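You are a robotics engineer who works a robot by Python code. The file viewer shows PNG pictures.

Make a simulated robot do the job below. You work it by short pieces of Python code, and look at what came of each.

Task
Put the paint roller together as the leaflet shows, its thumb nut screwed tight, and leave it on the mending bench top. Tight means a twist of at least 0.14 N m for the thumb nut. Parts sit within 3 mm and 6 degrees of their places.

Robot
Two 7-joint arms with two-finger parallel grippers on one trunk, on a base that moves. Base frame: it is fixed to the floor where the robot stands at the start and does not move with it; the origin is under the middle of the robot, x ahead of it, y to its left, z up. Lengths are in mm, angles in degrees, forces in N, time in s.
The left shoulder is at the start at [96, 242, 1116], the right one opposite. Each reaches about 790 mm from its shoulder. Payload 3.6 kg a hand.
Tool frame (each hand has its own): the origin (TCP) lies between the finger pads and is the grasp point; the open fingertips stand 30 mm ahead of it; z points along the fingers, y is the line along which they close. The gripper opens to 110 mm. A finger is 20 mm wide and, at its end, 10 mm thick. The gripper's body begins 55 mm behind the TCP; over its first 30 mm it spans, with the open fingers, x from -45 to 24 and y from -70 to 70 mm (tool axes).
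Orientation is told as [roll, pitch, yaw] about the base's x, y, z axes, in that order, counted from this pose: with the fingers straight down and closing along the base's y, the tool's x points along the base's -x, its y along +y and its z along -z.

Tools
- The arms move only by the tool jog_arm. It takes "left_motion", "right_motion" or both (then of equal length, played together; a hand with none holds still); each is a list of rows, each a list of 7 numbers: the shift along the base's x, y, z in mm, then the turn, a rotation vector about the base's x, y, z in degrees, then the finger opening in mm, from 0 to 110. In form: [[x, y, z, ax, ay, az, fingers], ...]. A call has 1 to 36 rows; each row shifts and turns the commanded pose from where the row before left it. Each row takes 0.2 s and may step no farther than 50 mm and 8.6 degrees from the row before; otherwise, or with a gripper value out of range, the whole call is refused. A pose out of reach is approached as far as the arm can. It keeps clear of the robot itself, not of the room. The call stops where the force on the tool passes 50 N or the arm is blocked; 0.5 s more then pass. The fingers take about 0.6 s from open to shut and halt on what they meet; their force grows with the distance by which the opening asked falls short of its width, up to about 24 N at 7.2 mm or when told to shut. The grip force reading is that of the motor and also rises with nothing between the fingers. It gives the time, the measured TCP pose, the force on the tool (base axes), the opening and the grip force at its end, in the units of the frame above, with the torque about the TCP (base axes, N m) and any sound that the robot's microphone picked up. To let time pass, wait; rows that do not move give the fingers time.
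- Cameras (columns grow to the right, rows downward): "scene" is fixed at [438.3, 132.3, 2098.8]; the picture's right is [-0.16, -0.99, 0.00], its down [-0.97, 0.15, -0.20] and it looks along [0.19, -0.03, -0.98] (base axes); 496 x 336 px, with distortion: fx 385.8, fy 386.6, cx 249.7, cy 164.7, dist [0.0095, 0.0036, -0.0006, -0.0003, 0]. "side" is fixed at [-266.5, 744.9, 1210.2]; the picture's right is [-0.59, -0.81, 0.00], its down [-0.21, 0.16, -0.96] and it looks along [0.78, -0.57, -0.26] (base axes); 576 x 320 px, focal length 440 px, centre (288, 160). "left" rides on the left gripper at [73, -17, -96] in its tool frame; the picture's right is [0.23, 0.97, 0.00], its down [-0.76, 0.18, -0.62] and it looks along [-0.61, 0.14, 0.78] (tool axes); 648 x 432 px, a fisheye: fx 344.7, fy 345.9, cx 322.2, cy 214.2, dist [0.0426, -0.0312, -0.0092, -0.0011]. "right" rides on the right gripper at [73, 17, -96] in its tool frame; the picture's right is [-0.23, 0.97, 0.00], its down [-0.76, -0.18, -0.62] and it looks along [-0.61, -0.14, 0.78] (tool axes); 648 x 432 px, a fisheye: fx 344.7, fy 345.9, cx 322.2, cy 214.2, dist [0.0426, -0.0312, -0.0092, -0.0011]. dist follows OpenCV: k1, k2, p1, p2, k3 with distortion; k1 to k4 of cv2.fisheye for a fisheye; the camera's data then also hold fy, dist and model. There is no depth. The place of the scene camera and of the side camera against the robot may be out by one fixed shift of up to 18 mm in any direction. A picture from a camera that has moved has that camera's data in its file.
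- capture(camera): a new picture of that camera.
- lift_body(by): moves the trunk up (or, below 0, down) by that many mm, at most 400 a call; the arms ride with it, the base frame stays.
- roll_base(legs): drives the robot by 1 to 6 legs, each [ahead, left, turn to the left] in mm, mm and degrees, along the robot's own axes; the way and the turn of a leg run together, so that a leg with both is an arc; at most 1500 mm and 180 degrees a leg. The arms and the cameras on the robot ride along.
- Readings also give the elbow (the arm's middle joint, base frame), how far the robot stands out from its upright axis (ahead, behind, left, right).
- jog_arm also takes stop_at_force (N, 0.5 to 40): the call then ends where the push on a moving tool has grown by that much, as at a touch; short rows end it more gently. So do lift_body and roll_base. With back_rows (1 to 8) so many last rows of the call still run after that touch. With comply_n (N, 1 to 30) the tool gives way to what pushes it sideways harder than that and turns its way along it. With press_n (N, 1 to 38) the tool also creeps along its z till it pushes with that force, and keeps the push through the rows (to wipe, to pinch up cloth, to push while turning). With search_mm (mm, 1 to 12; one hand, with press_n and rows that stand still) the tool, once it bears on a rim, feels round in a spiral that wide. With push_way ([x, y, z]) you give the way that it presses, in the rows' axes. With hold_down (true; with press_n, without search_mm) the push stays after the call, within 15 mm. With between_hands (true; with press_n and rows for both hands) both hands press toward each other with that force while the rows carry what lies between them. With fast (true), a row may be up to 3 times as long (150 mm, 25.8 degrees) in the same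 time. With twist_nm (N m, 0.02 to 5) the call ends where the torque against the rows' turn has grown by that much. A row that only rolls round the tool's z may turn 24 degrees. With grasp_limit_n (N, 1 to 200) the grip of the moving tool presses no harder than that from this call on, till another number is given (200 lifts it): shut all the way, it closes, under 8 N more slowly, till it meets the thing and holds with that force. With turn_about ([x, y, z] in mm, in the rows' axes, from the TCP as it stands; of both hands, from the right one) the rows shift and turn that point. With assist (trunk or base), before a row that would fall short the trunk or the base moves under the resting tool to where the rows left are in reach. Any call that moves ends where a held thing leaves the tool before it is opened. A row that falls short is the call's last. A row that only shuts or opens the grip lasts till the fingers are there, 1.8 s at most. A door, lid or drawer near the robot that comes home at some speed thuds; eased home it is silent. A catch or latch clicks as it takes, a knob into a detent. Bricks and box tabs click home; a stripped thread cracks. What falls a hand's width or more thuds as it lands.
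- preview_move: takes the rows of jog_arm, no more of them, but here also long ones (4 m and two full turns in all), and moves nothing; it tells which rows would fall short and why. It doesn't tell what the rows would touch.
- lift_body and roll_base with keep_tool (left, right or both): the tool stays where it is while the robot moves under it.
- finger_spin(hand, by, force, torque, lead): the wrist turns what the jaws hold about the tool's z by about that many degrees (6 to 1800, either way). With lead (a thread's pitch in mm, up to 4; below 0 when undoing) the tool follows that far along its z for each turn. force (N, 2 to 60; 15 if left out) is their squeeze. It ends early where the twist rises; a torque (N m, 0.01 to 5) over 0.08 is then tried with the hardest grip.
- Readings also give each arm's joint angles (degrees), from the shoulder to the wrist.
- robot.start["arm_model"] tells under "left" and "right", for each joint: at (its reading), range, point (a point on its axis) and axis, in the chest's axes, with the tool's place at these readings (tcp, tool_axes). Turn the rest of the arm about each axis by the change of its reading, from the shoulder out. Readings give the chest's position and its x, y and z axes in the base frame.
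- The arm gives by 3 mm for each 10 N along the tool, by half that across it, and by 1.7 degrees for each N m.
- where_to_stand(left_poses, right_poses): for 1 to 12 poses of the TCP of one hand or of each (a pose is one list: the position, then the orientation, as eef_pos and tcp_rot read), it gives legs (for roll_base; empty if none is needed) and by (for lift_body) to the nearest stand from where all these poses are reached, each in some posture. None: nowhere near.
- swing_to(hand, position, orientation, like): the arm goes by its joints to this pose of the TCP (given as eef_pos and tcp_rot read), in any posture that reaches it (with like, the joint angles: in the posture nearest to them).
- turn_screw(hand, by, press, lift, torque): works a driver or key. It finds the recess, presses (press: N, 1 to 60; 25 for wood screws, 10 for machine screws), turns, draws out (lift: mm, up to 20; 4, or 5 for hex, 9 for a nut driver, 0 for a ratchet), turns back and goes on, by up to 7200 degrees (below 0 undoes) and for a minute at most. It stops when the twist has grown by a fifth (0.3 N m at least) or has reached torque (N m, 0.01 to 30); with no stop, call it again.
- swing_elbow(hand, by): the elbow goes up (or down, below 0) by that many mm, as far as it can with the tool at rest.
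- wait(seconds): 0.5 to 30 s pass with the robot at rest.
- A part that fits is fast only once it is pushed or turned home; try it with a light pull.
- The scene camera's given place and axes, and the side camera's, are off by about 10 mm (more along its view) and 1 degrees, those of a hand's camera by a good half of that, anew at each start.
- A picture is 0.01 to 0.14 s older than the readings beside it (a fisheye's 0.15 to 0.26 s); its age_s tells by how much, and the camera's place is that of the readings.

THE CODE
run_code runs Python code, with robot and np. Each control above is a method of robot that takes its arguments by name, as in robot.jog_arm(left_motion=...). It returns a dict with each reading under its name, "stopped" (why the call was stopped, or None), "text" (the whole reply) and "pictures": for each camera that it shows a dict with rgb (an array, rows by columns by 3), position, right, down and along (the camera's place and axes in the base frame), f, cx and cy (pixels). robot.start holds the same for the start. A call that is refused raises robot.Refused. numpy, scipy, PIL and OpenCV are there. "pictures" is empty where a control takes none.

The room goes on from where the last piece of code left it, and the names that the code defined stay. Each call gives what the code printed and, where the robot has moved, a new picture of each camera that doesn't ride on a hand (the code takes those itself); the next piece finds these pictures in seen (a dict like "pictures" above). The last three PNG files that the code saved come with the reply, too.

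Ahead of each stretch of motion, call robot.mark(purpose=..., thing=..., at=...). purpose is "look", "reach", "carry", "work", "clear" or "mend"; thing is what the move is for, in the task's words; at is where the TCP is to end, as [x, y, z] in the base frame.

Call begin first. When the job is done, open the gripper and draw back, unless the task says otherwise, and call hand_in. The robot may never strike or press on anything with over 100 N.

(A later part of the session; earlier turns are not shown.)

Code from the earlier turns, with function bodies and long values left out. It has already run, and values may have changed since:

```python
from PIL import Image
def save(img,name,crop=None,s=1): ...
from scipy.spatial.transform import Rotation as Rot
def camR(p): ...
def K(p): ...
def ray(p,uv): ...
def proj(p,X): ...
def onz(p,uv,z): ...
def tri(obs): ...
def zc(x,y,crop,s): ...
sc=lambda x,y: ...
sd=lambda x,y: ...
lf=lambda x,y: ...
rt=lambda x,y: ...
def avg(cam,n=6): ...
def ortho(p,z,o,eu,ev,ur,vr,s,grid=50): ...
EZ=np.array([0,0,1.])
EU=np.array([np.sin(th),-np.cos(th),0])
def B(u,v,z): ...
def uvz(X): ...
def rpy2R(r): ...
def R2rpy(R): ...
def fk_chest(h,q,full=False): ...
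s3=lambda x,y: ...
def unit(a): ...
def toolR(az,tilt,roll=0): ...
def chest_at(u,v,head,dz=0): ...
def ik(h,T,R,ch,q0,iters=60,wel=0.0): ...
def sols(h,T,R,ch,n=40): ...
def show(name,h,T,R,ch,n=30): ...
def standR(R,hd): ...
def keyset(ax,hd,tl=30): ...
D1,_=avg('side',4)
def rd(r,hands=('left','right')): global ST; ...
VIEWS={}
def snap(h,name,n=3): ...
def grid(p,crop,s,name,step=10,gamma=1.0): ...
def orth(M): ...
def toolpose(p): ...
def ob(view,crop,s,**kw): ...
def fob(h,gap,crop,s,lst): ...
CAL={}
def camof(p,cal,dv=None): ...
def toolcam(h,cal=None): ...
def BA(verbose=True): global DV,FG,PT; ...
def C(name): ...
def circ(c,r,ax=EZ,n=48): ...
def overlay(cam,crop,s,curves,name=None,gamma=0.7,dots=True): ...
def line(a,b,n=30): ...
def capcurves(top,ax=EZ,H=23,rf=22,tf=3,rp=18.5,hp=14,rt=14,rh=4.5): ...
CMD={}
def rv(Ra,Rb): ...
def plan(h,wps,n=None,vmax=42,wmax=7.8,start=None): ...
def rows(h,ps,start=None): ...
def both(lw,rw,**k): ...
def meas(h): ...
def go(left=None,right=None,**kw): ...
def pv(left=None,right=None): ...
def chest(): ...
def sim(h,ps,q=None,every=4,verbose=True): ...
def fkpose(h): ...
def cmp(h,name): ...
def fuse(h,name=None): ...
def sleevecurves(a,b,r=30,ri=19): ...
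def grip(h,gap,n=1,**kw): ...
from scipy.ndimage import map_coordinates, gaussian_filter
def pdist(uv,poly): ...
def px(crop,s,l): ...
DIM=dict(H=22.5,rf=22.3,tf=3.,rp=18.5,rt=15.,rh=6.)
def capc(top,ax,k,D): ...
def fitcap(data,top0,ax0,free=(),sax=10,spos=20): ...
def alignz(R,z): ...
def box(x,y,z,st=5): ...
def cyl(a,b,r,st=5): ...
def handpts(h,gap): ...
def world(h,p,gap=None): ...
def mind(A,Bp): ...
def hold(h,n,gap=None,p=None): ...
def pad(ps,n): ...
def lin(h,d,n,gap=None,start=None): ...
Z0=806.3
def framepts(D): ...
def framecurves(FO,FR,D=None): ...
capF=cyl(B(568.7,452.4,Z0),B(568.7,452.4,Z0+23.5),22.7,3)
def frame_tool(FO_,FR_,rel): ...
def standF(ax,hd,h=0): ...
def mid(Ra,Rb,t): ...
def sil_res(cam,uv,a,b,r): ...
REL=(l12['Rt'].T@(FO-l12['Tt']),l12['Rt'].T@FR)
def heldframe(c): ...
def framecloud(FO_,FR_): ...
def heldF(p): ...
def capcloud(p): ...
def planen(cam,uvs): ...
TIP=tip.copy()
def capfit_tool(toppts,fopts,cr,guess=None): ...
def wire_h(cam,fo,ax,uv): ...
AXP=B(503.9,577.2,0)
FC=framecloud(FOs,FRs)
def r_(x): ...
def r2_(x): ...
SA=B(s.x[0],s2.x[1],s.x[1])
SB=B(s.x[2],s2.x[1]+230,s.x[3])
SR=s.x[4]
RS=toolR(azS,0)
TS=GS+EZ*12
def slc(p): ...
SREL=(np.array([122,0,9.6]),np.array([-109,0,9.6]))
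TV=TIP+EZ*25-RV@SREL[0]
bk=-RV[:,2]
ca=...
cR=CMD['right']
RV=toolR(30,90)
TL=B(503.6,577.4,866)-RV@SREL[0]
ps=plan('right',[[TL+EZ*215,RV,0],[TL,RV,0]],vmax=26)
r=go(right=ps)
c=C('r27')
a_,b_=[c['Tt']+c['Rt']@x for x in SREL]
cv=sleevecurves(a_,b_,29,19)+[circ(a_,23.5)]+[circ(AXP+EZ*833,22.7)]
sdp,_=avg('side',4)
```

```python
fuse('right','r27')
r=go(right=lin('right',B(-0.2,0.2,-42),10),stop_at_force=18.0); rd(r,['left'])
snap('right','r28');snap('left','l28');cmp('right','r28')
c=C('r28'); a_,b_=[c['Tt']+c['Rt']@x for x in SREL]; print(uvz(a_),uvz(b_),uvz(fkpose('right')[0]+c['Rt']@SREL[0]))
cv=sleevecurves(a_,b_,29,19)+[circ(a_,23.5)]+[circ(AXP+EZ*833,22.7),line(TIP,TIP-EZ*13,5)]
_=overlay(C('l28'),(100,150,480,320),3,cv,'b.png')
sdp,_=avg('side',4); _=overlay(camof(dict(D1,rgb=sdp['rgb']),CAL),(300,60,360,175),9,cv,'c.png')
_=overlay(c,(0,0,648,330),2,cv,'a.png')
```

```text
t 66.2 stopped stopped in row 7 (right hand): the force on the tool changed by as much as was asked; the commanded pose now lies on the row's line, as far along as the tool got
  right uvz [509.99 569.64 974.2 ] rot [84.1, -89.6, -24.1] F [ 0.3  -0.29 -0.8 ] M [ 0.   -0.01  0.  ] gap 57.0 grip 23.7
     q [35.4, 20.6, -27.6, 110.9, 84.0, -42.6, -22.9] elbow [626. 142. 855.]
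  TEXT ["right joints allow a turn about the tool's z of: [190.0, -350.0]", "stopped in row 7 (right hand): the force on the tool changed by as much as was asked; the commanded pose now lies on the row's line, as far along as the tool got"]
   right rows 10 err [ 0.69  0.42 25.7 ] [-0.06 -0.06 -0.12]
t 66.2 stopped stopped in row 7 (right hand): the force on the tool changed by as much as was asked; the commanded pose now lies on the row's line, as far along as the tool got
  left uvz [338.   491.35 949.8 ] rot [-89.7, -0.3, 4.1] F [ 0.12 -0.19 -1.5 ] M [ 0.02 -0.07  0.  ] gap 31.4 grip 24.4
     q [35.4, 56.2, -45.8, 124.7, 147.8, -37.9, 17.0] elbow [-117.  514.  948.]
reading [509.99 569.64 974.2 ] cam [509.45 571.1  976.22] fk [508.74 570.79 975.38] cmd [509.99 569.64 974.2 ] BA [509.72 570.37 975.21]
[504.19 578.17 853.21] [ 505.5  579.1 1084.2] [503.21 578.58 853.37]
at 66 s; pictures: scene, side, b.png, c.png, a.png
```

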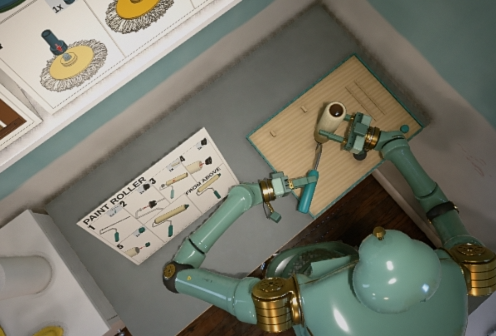

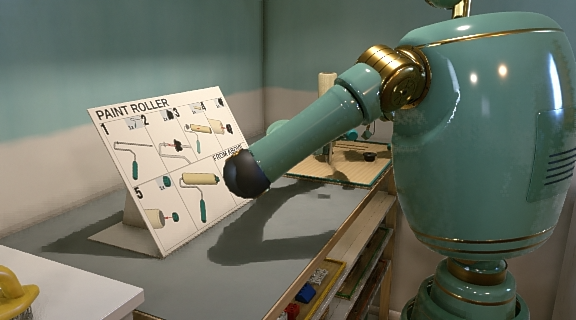

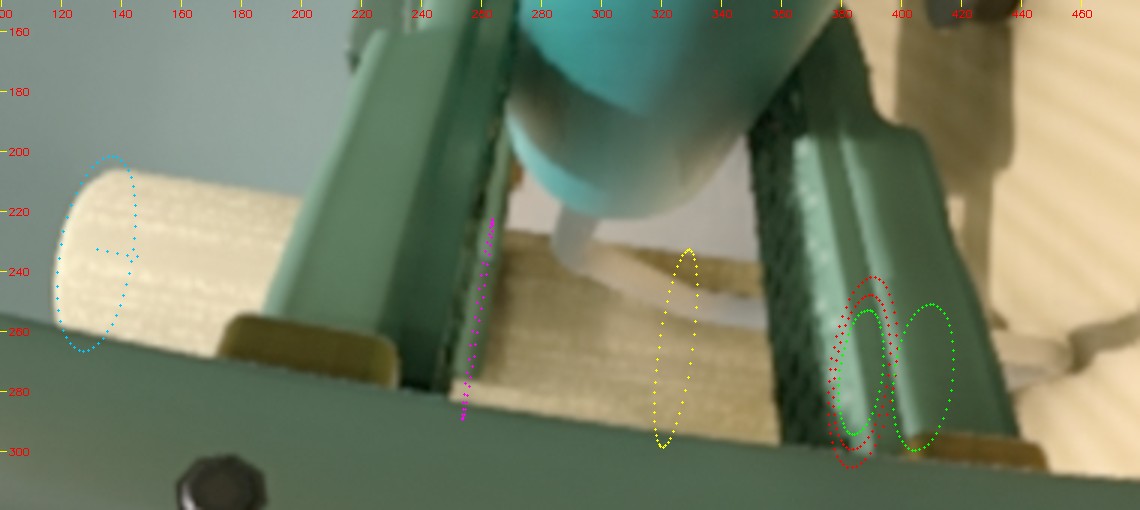

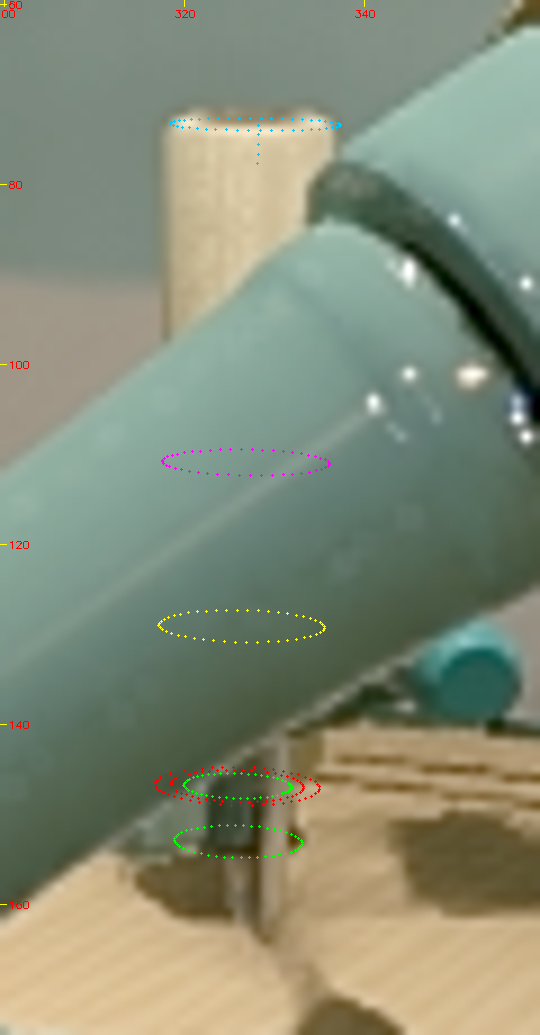

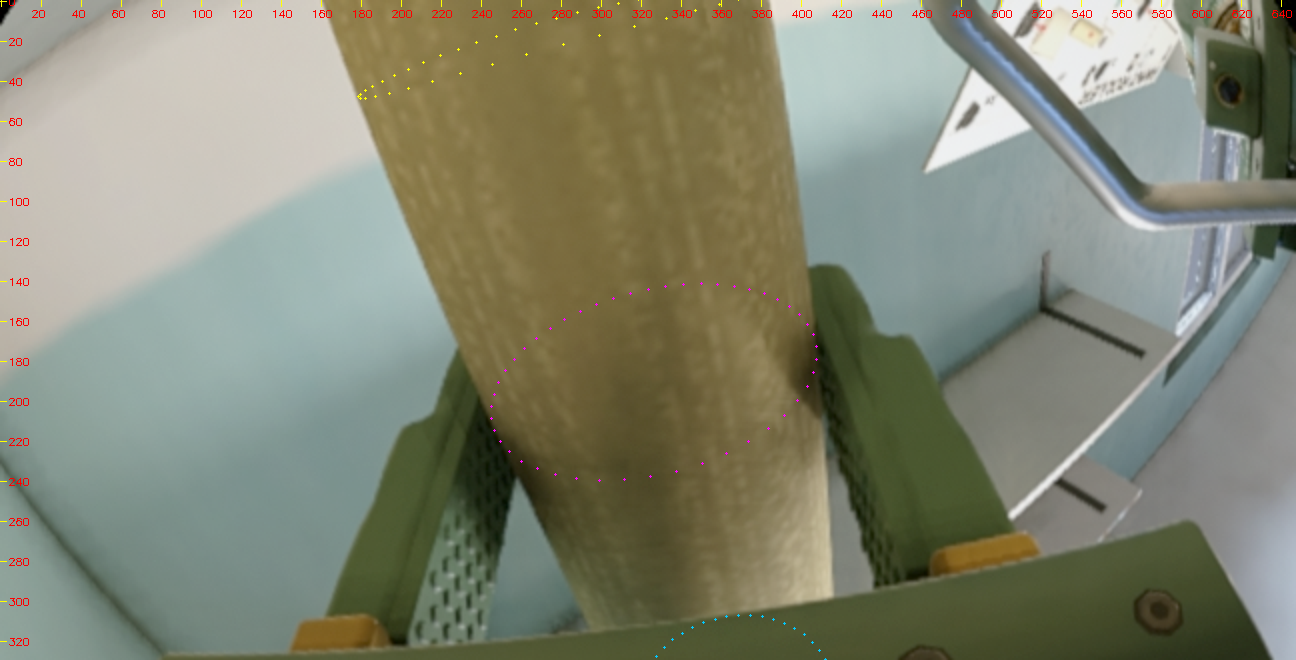

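```python
tl=toolcam('left')
def edge_pts(img,xs,y0f,half=5,sign=None):
    g=gaussian_filter(img.astype(float),(0.6,0.6,0)); out=[]
    for x in xs:
        ys=np.arange(y0f(x)-half,y0f(x)+half,0.1)
        v=np.array([map_coordinates(g[...,k],[ys,np.full_like(ys,x)],order=3) for k in range(3)]).T
        d=np.linalg.norm(np.gradient(v,axis=0),axis=1); out.append((x,ys[np.argmax(d)]))
    return np.array(out)
# the axle in the left tool frame, from the picture before the sleeve came
im15=VIEWS['l15']['rgb']
xs=[150,165,180,262,275,290,305,320,335,350]
yc=lambda x:np.interp(x,[131,190,256,310,355],[231,241.3,253.4,261.4,268.4])
up_=edge_pts(im15,xs,lambda x:yc(x)-4.6,1.8); lo_=edge_pts(im15,xs,lambda x:yc(x)+4.6,1.8)
print(np.c_[up_,lo_[:,1]])
cen=(up_+lo_)/2
nA=planen(tl,cen); nA*=np.sign(nA@[-1,0,0])
a0=REL[0];ad_=REL[1][:,0]; a0=a0-nA*((a0-tl['position'])@nA); ad_=unit(ad_-nA*(ad_@nA))
def offs(uv,r=29):
    o=[]
    for q in uv:
        p0,d=ray(tl,q); n=unit(np.cross(d,ad_)); n*=np.sign(n@nA)
        t=np.linalg.lstsq(np.c_[d,-ad_],a0-p0,rcond=None)[0]
        o.append((t[1],r-(a0-p0)@n))
    return np.array(o)
for nm,xs,f in (('l26',[20,40,60,80,100],lambda x:np.interp(x,[10,105],[174.5,193.5])),('l27',[135,160,190,270,280,330,345],lambda x:np.interp(x,[122,200,262,352],[197,211,222,236])),('l28',[150,170,190,272,280,330,345],lambda x:np.interp(x,[140,197,267,353],[206,215.5,227,237.5]))):
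    e=edge_pts(VIEWS[nm]['rgb'],xs,f,3); print(nm,offs(e).round(1).tolist())
print('away direction',uvz(C('l28')['Rt']@nA))
_=grid(VIEWS['l28'],(250,200,480,310),6,'a.png',20,0.8);_=grid(VIEWS['l15'],(250,200,480,310),6,'b.png',20,0.8)
scp,_=avg('scene',4);_=grid(scp,(305,90,365,150),14,'c.png',10,0.6)
```

```text
[[150.   231.52 237.12]
 [165.   234.14 239.74]
 [180.   236.75 242.35]
 [262.   249.69 259.09]
 [275.   251.61 261.21]
 [290.   253.74 262.84]
 [305.   256.36 265.56]
 [320.   258.26 267.56]
 [335.   261.09 269.59]
 [350.   262.72 271.52]]
l26 [[397.1, 0.4], [366.8, 1.2], [339.9, 1.1], [315.4, 1.2], [292.7, 1.3]]
l27 [[256.2, 1.5], [232.0, 1.4], [204.1, 3.3], [134.3, 1.7], [125.7, 1.7], [81.9, 1.5], [68.4, 1.6]]
l28 [[240.7, 6.6], [221.9, 6.0], [203.7, 5.6], [132.2, 4.0], [125.3, 4.1], [81.7, 2.7], [68.2, 2.8]]
away direction [-0.36  0.93  0.01]
at 66 s; pictures: a.png, b.png, c.png
```

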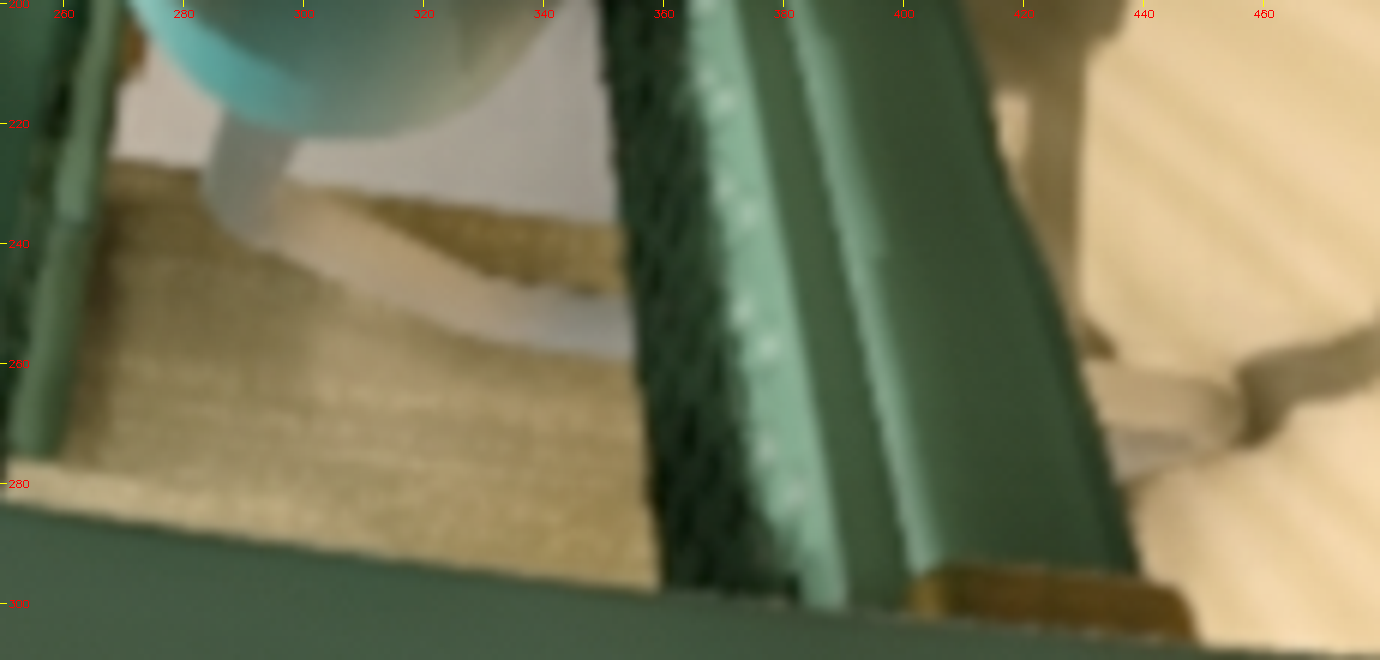

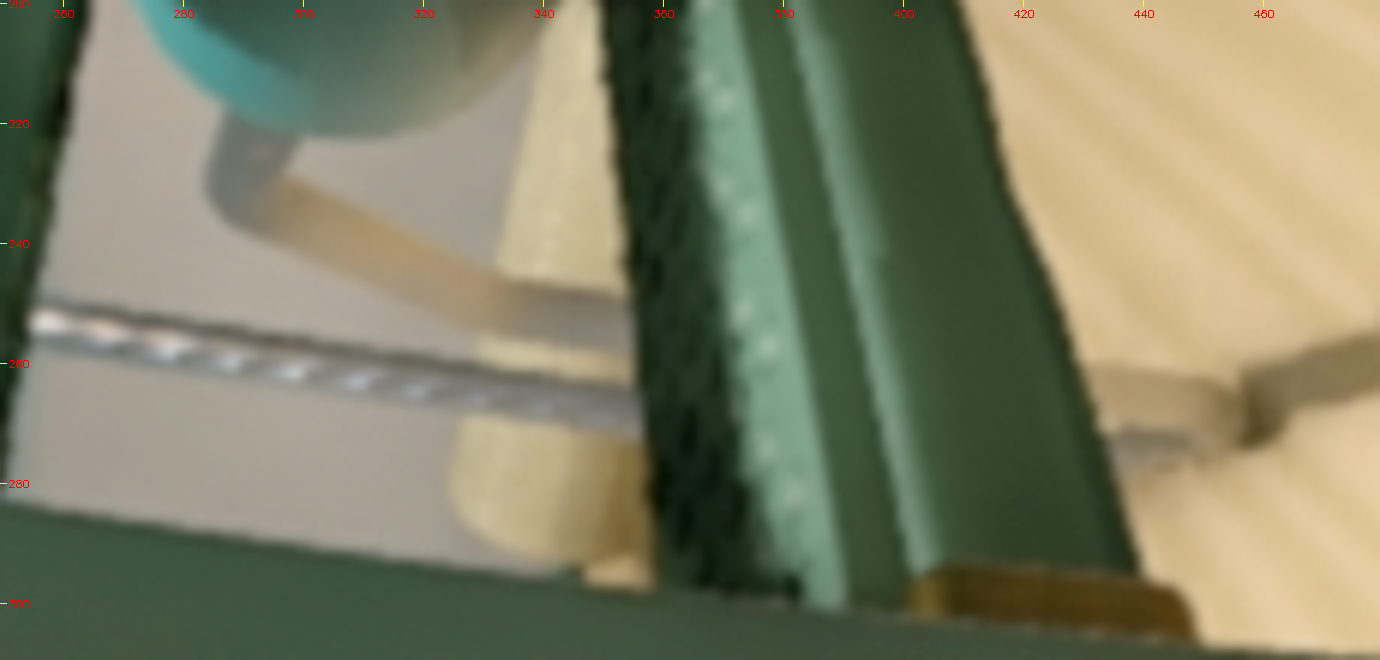

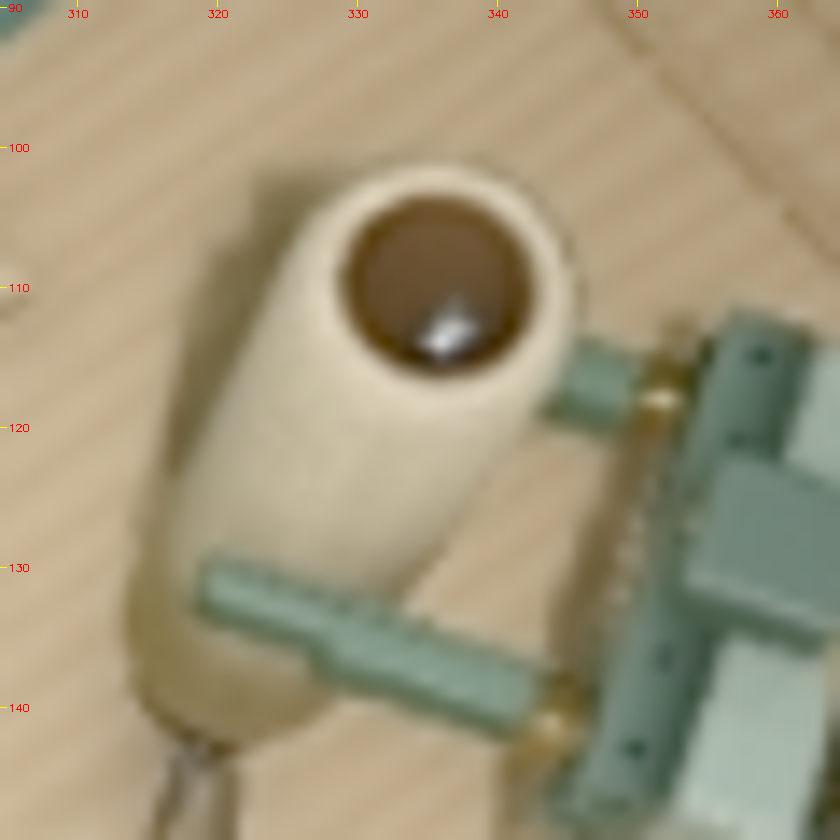

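```python
fuse('right','r28'); cR=CMD['right']
away=unit(B(-0.36,0.93,0)); perp=unit(B(0.93,0.36,0))
foot=cR[0]+cR[1]@SREL[0]
dR=Rot.from_rotvec(np.cross(EZ,-away)*np.radians(1.25)+np.cross(EZ,-perp)*np.radians(0.3)).as_matrix()
T=foot-away*1.8-perp*0.6+dR@(cR[0]-foot); R=dR@cR[1]
print(uvz(T-cR[0]))
ps=[[(T+cR[0])/2,mid(cR[1],R,.5),0],[T,R,0]]
ps+=lin('right',-EZ*24,14,start=ps[-1])
robot.mark(purpose='work',thing='roller sleeve onto the cap',at=list(T-EZ*17))
r=go(right=ps,stop_at_force=20.0); rd(r,['left'])
snap('right','r29');snap('left','l29');cmp('right','r29')
c=C('r29'); a_,b_=[c['Tt']+c['Rt']@x for x in SREL]; print(uvz(a_),uvz(b_),uvz(fkpose('right')[0]+c['Rt']@SREL[0]))
cv=sleevecurves(a_,b_,29,19)+[circ(a_,23.5)]+[circ(AXP+EZ*833,22.7),line(TIP,TIP-EZ*13,5)]
_=overlay(C('l29'),(100,150,480,320),3,cv,'b.png')
sdp,_=avg('side',4); _=overlay(camof(dict(D1,rgb=sdp['rgb']),CAL),(300,60,360,175),9,cv,'c.png')
e=edge_pts(VIEWS['l29']['rgb'],[165,175,190,280,330,345],lambda x:np.interp(x,[140,197,267,353],[201,211,222.5,235]),4.5); print(offs(e).round(1).tolist())
```

```text
[ 0.46 -4.61 -0.22]
t 69.7 stopped None
  right uvz [511.44 563.73 954.7 ] rot [-167.5, -88.5, -132.2] F [-0.8   1.61 11.9 ] M [0.08 0.01 0.05] gap 57.0 grip 24.4
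     q [32.3, 20.8, -27.5, 109.4, 89.0, -39.4, -32.7] elbow [618. 128. 850.]
  TEXT ["right joints allow a turn about the tool's z of: [200.0, -140.0]"]
   right rows 16 err [ 1.59 -2.17  3.66] [ 0.39 -0.04  0.19]
t 69.7 stopped None
  left uvz [341.41 489.86 950.5 ] rot [-89.6, -0.5, 4.2] F [ 1.96 -0.2  -1.4 ] M [ 0.18 -0.15 -0.13] gap 31.4 grip 24.0
     q [35.4, 55.9, -45.9, 124.5, 147.5, -37.8, 17.0] elbow [-115.  515.  948.]
reading [511.44 563.73 954.7 ] cam [510.25 565.75 956.38] fk [509.59 563.12 957.24] cmd [509.85 565.9  951.04] BA [510.84 564.74 955.54]
[504.91 576.23 833.85] [ 506.95  570.15 1064.76] [503.66 574.61 835.55]
[[227.7, -0.8], [218.4, -0.8], [204.7, -0.7], [125.1, 5.3], [82.2, -0.2], [68.7, -0.2]]
at 70 s; pictures: scene, side, b.png, c.png
```

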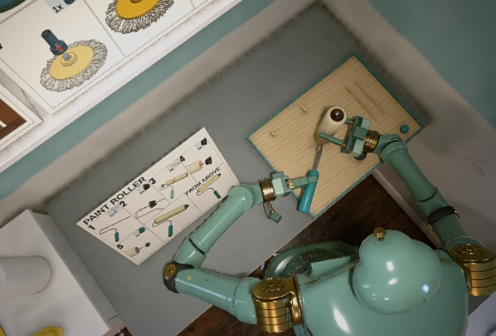

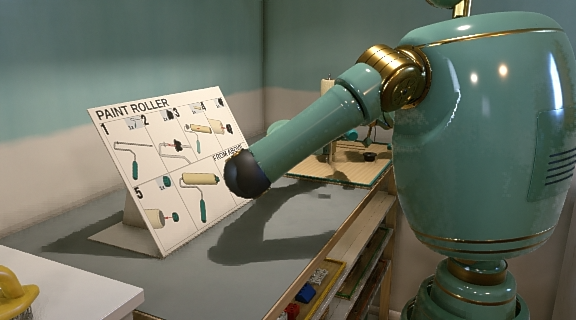

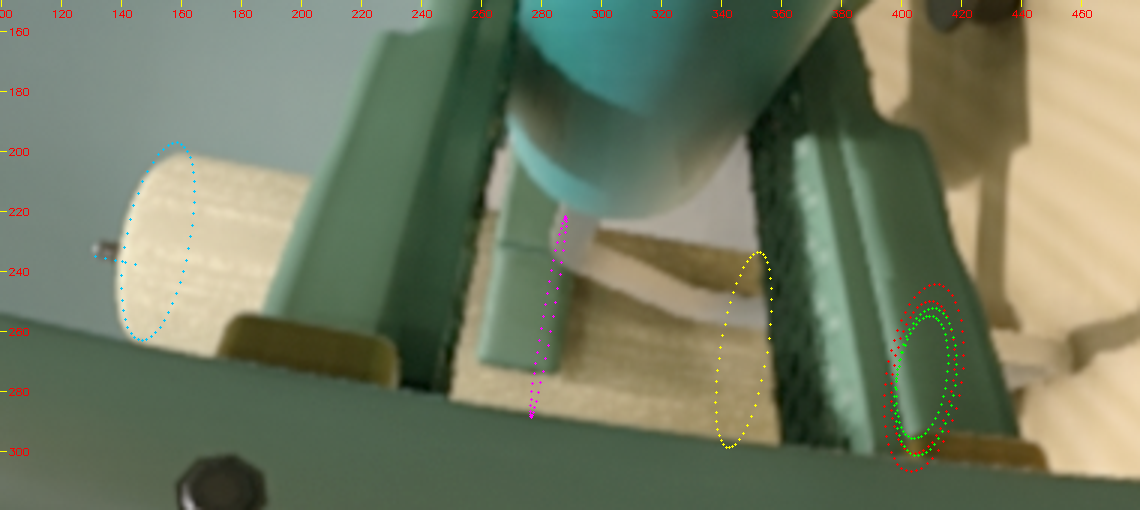

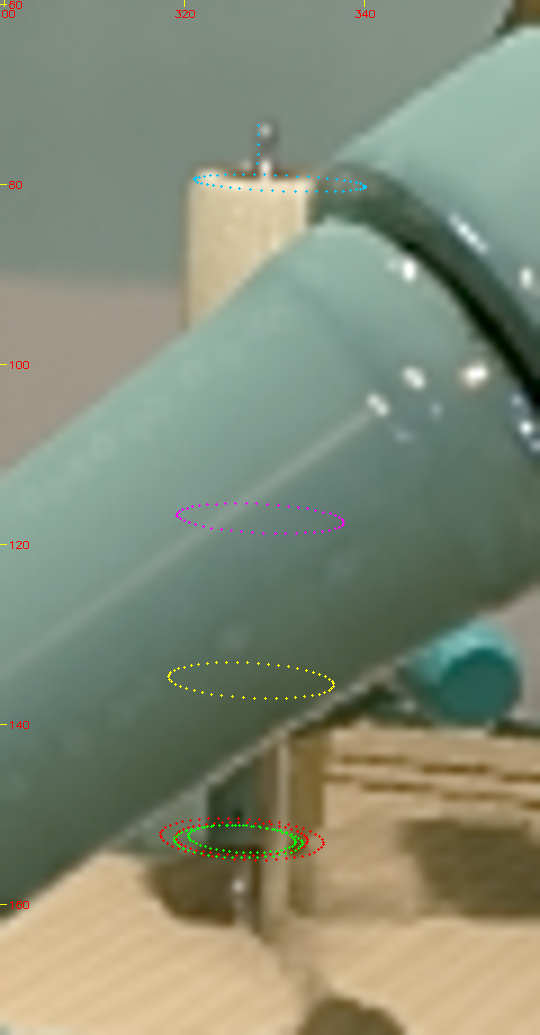

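```python
r=go(right=lin('right',-EZ*2.4,3)); rd(r,['left'])
snap('left','l30');print(uvz(fkpose('right')[0]))
a=grid(VIEWS['l29'],(120,190,190,270),8,'a.png',10,0.8);b=grid(VIEWS['l30'],(120,190,190,270),8,'a.png',10,0.8)
Image.fromarray(np.hstack([a,b])).save('a.png')
```

```text
t 70.6 stopped None
  right uvz [511.03 563.62 954.7 ] rot [-160.8, -88.3, -139.1] F [ 1.39  0.82 16.6 ] M [ 0.12 -0.07 -0.05] gap 57.0 grip 24.2
     q [32.2, 20.7, -27.5, 109.5, 88.5, -39.2, -32.7] elbow [618. 128. 850.]
  TEXT ["right joints allow a turn about the tool's z of: [200.0, -140.0]"]
   right rows 3 err [ 1.18 -2.28  6.06] [ 0.63 -0.17 -0.01]
t 70.6 stopped None
  left uvz [341.33 489.91 950.4 ] rot [-89.6, -0.5, 4.2] F [ 3.34  0.39 -2.8 ] M [ 0.24 -0.13 -0.17] gap 31.4 grip 23.6
     q [35.3, 55.9, -45.9, 124.5, 147.5, -37.8, 16.9] elbow [-115.  515.  948.]
[509.37 563.18 957.22]
at 71 s; pictures: scene, side, a.png
```

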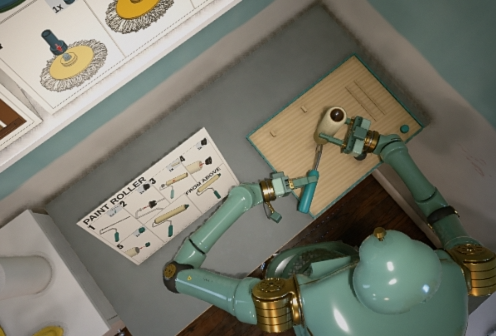

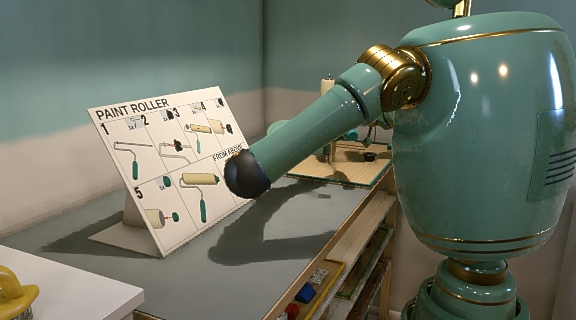

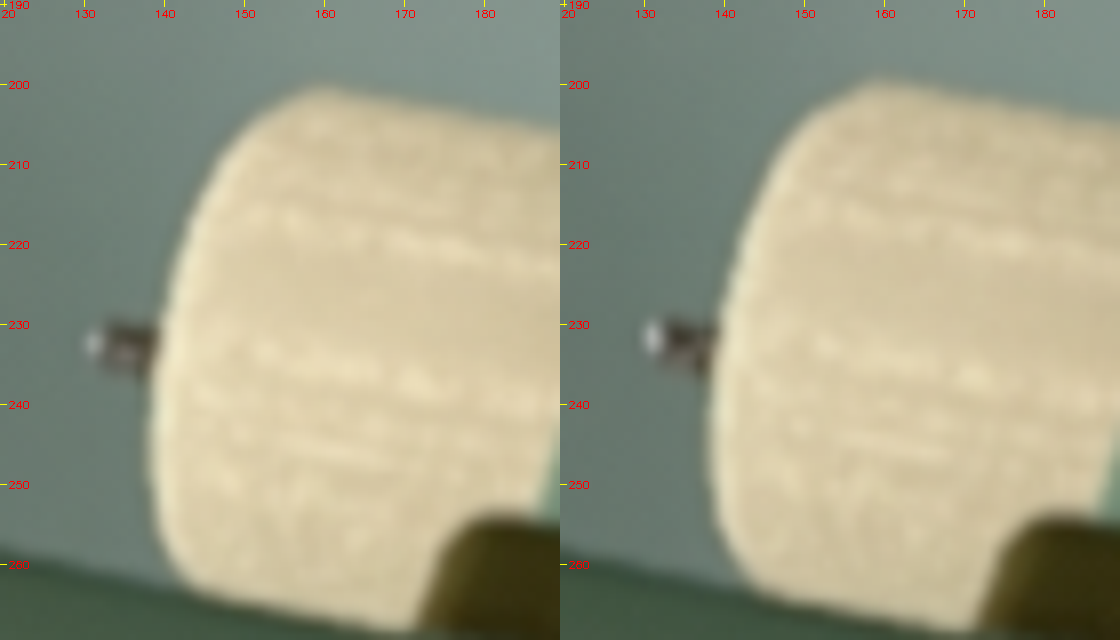

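```python
cR=CMD['right']
robot.mark(purpose='clear',thing='roller sleeve',at=list(cR[0]+EZ*6-cR[1][:,2]*55))
r=go(right=lin('right',EZ*6.3,2))
r=grip('right',76); rd(r,['left'])
snap('left','l31');snap('right','r31')
fuse('right','r31'); cR=CMD['right']
SLV=cyl(B(505,575.5,836),B(505,575.5,1070),29,4)
PF=B(568.7,452.4,0); RF=toolR(28,0)
pr=plan('right',[[cR[0]-cR[1][:,2]*50,mid(cR[1],RF,0.05),76],[PF+EZ*925,RF,62]])
print([round(mind(world('right',b),SLV)) for b in pr],[round(mind(world('right',b),capF)) for b in pr],[round(world('right',b)[:,2].min()-Z0) for b in pr])
pv(right=pr);sim('right',pr+plan('right',[[PF+EZ*852,RF,58]],start=pr[-1]))
e=edge_pts(VIEWS['l31']['rgb'],[165,175,190,330,345],lambda x:np.interp(x,[140,197,267,353],[198,208,221,234.5]),4.5); print(offs(e).round(1).tolist())
_=grid(VIEWS['l31'],(100,150,480,320),3,'a.png',20,0.8)
```

```text
t 71.3 stopped None
  right uvz [510.66 565.79 955.8 ] rot [-157.1, -88.6, -142.9] F [1.78 1.29 2.8 ] M [ 0.15 -0.1  -0.05] gap 57.0 grip 24.1
     q [32.4, 20.8, -27.6, 109.8, 87.8, -39.5, -31.6] elbow [619. 131. 850.]
  TEXT ["right joints allow a turn about the tool's z of: [200.0, -140.0]"]
   right rows 2 err [ 0.81 -0.11  0.86] [ 0.35 -0.32 -0.11]
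t 72.2 stopped None
  right uvz [509.62 565.58 956.4 ] rot [-152.7, -88.7, -147.3] F [-0.07  0.27  0.2 ] M [0.01 0.02 0.03] gap 76.2 grip 0.0
     q [32.6, 20.8, -27.7, 109.8, 87.6, -39.5, -31.4] elbow [617. 132. 850.]
  TEXT ["right joints allow a turn about the tool's z of: [200.0, -140.0]"]
   right rows 1 err [-0.23 -0.32  1.46] [ 0.26 -0.43 -0.11]
t 72.2 stopped None
  left uvz [340.17 491.72 949.6 ] rot [-89.8, -0.3, 4.4] F [-0.15 -1.07 -1.1 ] M [-0.01 -0.12 -0.09] gap 31.4 grip 23.4
     q [35.2, 56.0, -45.7, 124.7, 147.7, -37.6, 17.0] elbow [-115.  517.  948.]
[8, 14, 25, 35, 45, 55, 64, 73, 81, 85, 78, 71, 59, 55] [23, 27, 51, 74, 96, 102, 94, 87, 82, 77, 72, 69, 67, 66] [46, 50, 63, 80, 99, 117, 113, 108, 103, 99, 95, 91, 89, 89]
every row is in reach
    3 [ 35  38 -27 123  82 -54  -2] [689  84 893] err 0.0 dq 12
    7 [ 59  46 -43 125  96 -91  31] [744 125 973] err 0.0 dq 9
    11 [  84   38  -68  113  122 -122   56] [ 744  206 1047] err 0.0 dq 7
    15 [  78   34  -74  108  113 -121   53] [ 729  213 1012] err 0.0 dq 7
[[227.0, 3.3], [217.7, 3.4], [204.1, 3.0], [82.0, 1.1], [68.6, 0.6]]
at 72 s; pictures: scene, side, a.png
```

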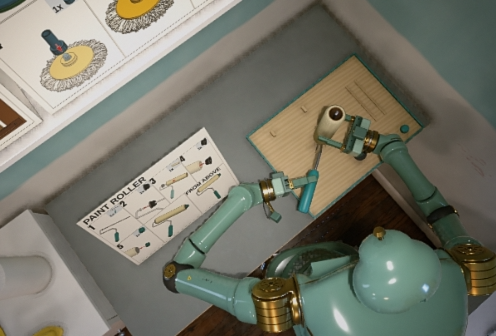

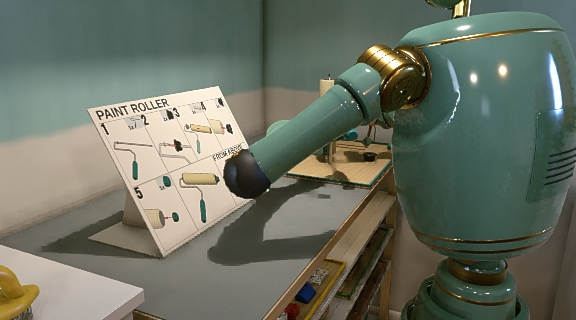

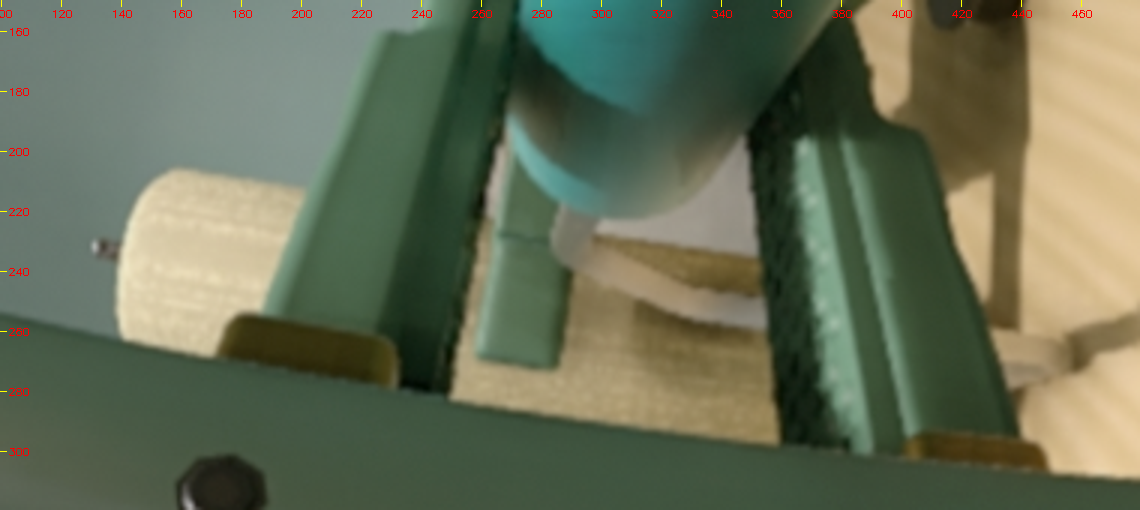

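```python
RF1=toolR(28,12)
pr=plan('right',[[cR[0]-cR[1][:,2]*50,mid(cR[1],RF,0.05),76],[PF+EZ*912,RF1,62]])
print([round(mind(world('right',b),SLV)) for b in pr],[round(mind(world('right',b),capF)) for b in pr])
robot.mark(purpose='reach',thing='second end cap',at=list(PF+EZ*852))
r=go(right=pr)
snap('right','r32');cmp('right','r32')
capFc=[capc(PF+EZ*Z0,-EZ,k,DIM) for k in('top','fo','ohole')]
_=overlay(C('r32'),(180,20,480,320),4,capFc+[circ(B(505,575.5,833),22.7),circ(B(505,575.5,836),23.5)],'a.png',0.6)
```

```text
[8, 13, 25, 36, 47, 57, 66, 75, 82, 89, 84, 79, 77] [23, 27, 50, 72, 93, 100, 90, 81, 73, 65, 58, 53, 51]
t 75.8 stopped None
  right uvz [568.07 452.26 907.8 ] rot [0.1, -12.0, 57.6] F [ 0.54 -0.66  0.2 ] M [0.01 0.02 0.01] gap 62.2 grip 0.1
     q [76.8, 39.6, -63.6, 116.2, 112.8, -116.5, 51.0] elbow [ 743.  185. 1020.]
  TEXT ["right joints allow a turn about the tool's z of: [130.0, -240.0]"]
   right rows 13 err [-0.63 -0.14 -4.2 ] [-0.05  0.09 -0.23]
reading [568.07 452.26 907.8 ] cam [567.11 453.91 908.96] fk [567.89 453.13 908.53] cmd [568.7 452.4 912. ] BA [567.59 453.08 908.38]
at 76 s; pictures: scene, side, a.png
```

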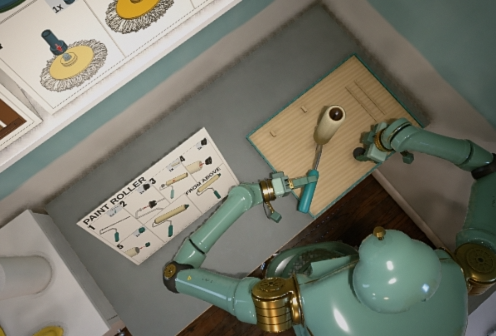

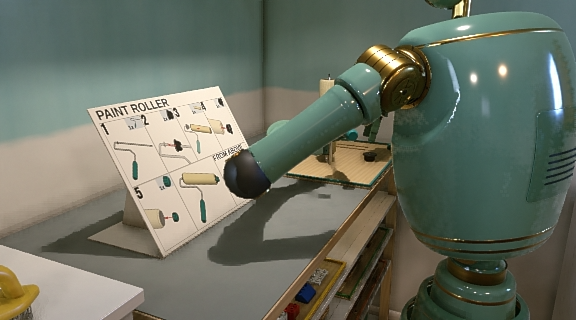

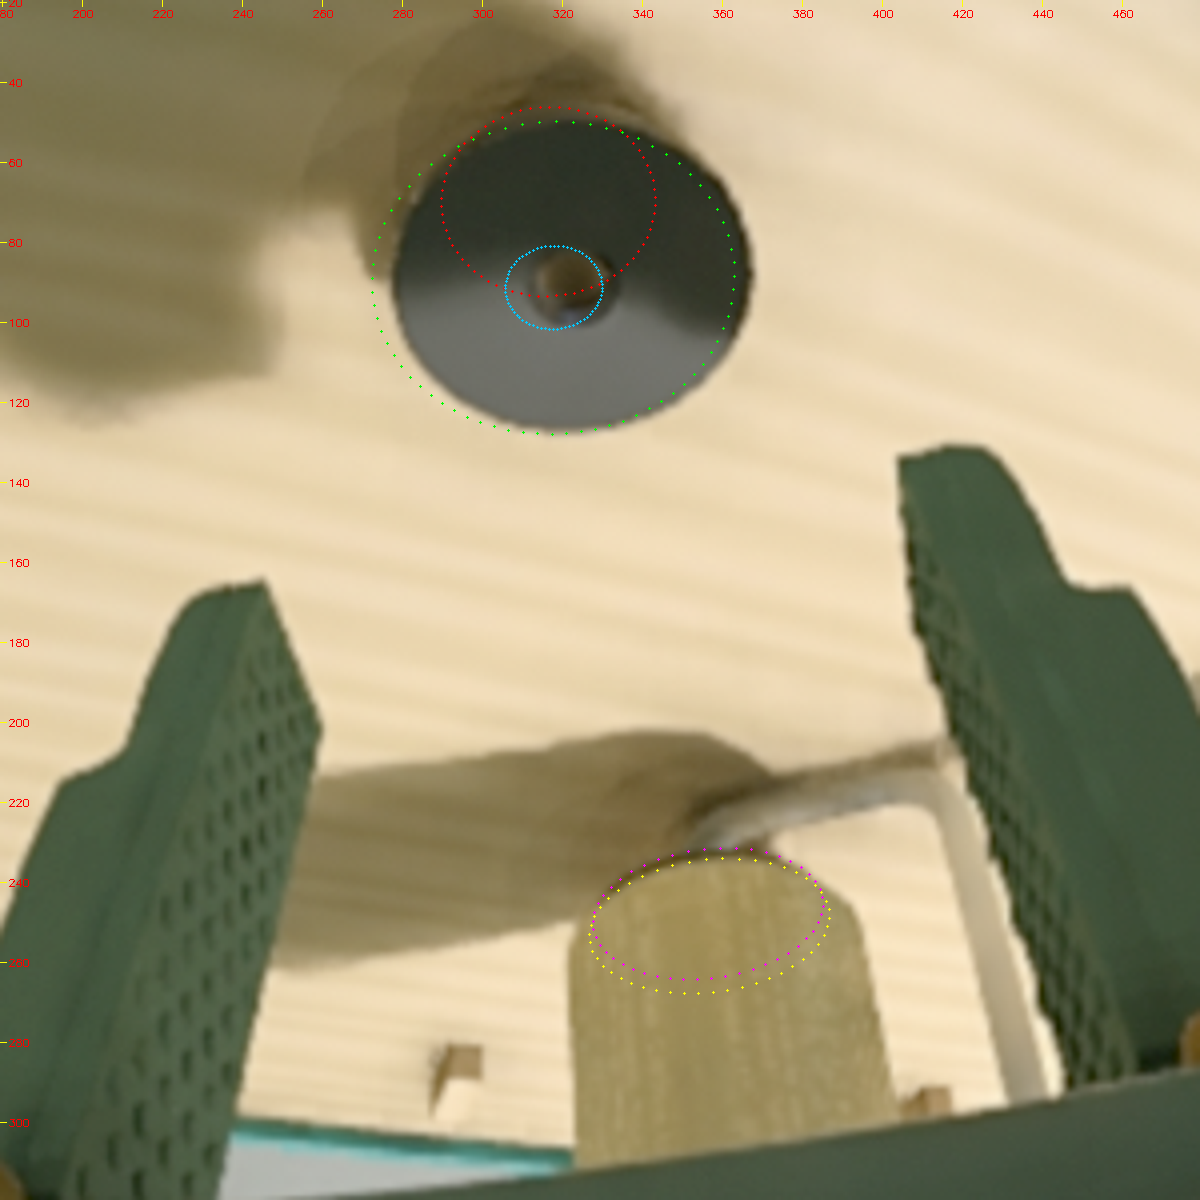

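```python
c=C('r32'); cr=((180,20),4)
fo=onz(c,zc(572,286,*cr),Z0+23.5); print(uvz(fo))
fuse('right','r32')
TF=fo+EZ*23.0
r=go(right=plan('right',[[TF+EZ*20,RF,58],[TF+EZ*0.6,RF,56]],vmax=18))
snap('right','r33');cmp('right','r33')
c=C('r33');print(c['Rt'].T@(fo-c['Tt']))
capFc=[capc(fo-EZ*DIM['H'],-EZ,k,DIM) for k in('top','fo','ohole')]
_=overlay(c,(200,60,450,260),5,capFc,'a.png',0.6)
```

```text
[566.52 451.59 829.8 ]
t 77.9 stopped None
  right uvz [567.45 450.19 854.6 ] rot [-0.2, 0.1, 57.9] F [-0.12  0.19 -0.2 ] M [-0.    0.04 -0.02] gap 56.3 grip 0.0
     q [76.6, 34.0, -72.0, 108.5, 113.4, -123.3, 54.5] elbow [ 725.  212. 1006.]
  TEXT ["right joints allow a turn about the tool's z of: [130.0, -240.0]"]
   right rows 6 err [ 0.94 -1.41  1.2 ] [ 0.01 -0.22  0.05]
reading [567.45 450.19 854.6 ] cam [566.05 451.93 854.99] fk [566.9  450.59 853.42] cmd [566.52 451.59 853.4 ] BA [566.75 451.06 854.8 ]
[-0.64  0.03 25.  ]
at 78 s; pictures: scene, side, a.png
```

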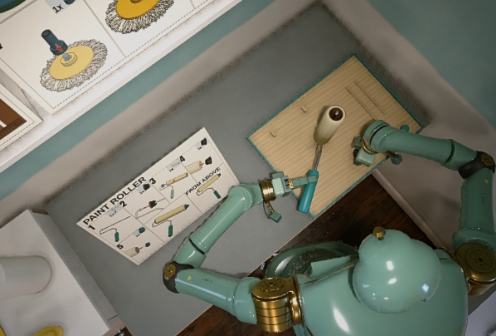

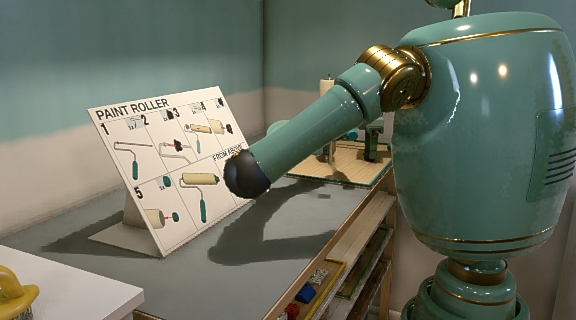

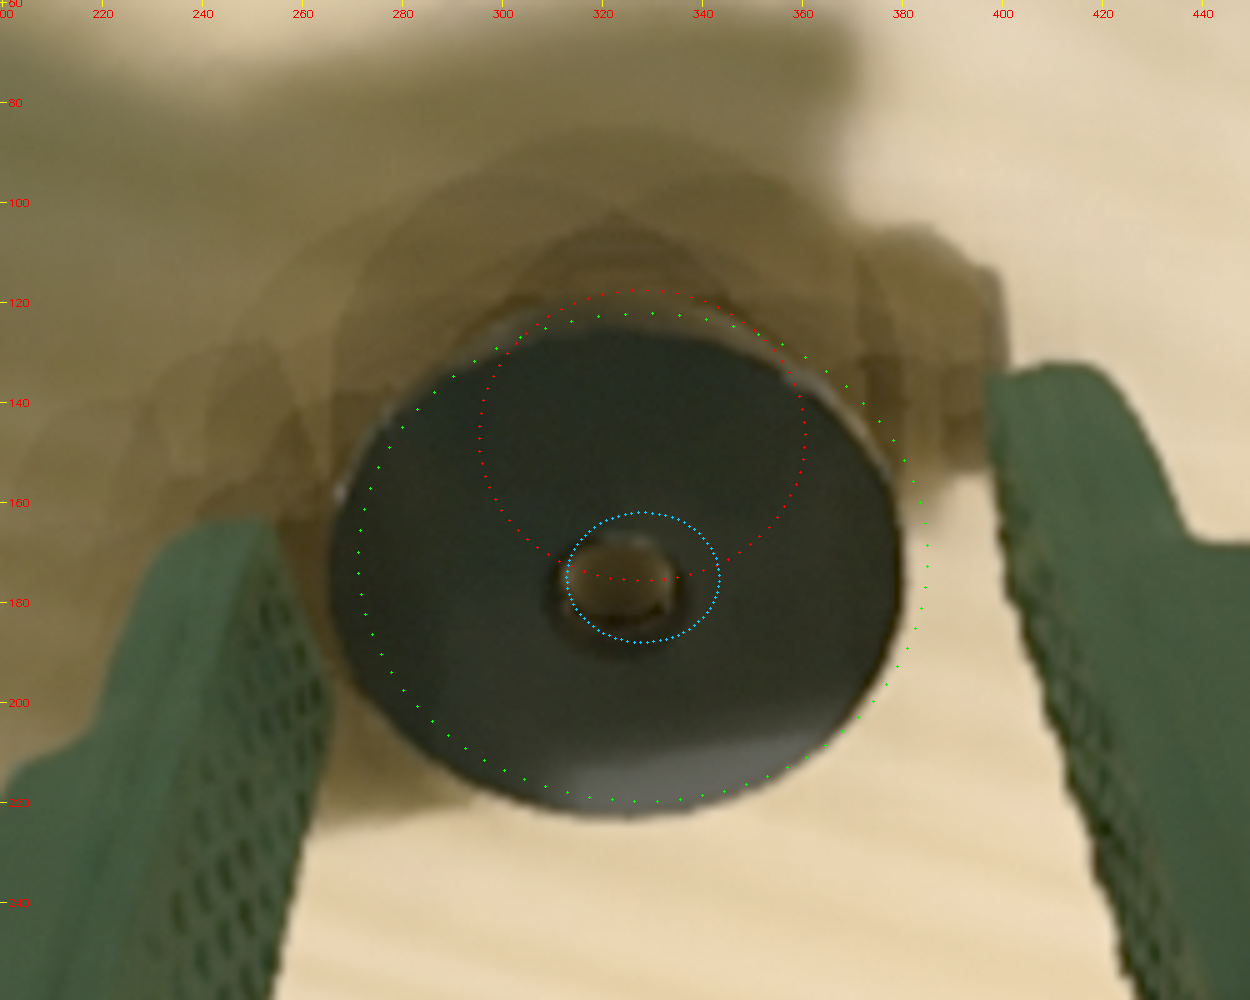

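```python
cr=((200,60),5); tc=toolcam('right')
def flange_fit(cr,fopts,hpts,z0=24,sax=0.5):
    d=[(tc,'fo',px(*cr,fopts)),(tc,'ohole',px(*cr,hpts))]
    top,ax,_=fitcap(d,np.array([0,0,z0+DIM['H']]),np.array([0,0,1.]),sax=sax,spos=5); return top-ax*DIM['H'],ax
f33,a33=flange_fit(cr,[(328,590),(360,695),(450,780),(540,813),(620,820),(720,803),(820,745),(890,650),(903,570),(620,330),(520,345),(740,352)],[(543,595),(617,660),(690,590)])
print(f33,a33)
cR=CMD['right']; T=cR[0]+cR[1]@np.array([f33[0],f33[1],np.clip(f33[2]-23.0,-2,2)])
r=go(right=[[T,cR[1],51],[T,cR[1],51]])
r=grip('right',0)
snap('right','r34');cmp('right','r34')
_=overlay(dict(tc,rgb=VIEWS['r34']['rgb']),(200,60,450,260),5,[capc(np.array([0,0,23+DIM['H']]),np.array([0,0,1.]),k,DIM) for k in('top','fo','ohole')],'a.png',0.6)
```

```text
rms 0.3603898517714936 sig [0.37 0.18 0.41 0.4  0.41]
[-0.47 -2.14 22.68] [-0.   -0.01  1.  ]
t 78.5 stopped None
  right uvz [569.74 451.76 853.2 ] rot [-0.1, 0.1, 57.9] F [ 0.12 -0.19  0.  ] M [-0.01  0.   -0.03] gap 51.1 grip 0.1
     q [76.7, 33.9, -71.9, 108.0, 113.6, -123.3, 54.1] elbow [ 730.  213. 1010.]
  TEXT ["right joints allow a turn about the tool's z of: [130.0, -240.0]"]
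   right rows 2 err [ 1.55 -1.26 -0.52] [-0.04 -0.14  0.05]
t 79.7 stopped None
  right uvz [570.11 452.   852.9 ] rot [0.0, 0.1, 58.0] F [-0.44 -0.56  0.  ] M [0.04 0.   0.01] gap 43.8 grip 23.7
     q [76.7, 33.9, -71.9, 107.8, 113.6, -123.3, 53.9] elbow [ 730.  213. 1010.]
  TEXT ["right joints allow a turn about the tool's z of: [130.0, -240.0]"]
   right rows 1 err [ 1.93 -1.01 -0.82] [-0.09 -0.05  0.15]
reading [570.11 452.   852.9 ] cam [567.77 451.59 853.14] fk [568.81 452.32 853.47] cmd [568.19 453.01 853.72] BA [568.94 451.8  853.02]
at 80 s; pictures: scene, side, a.png
```

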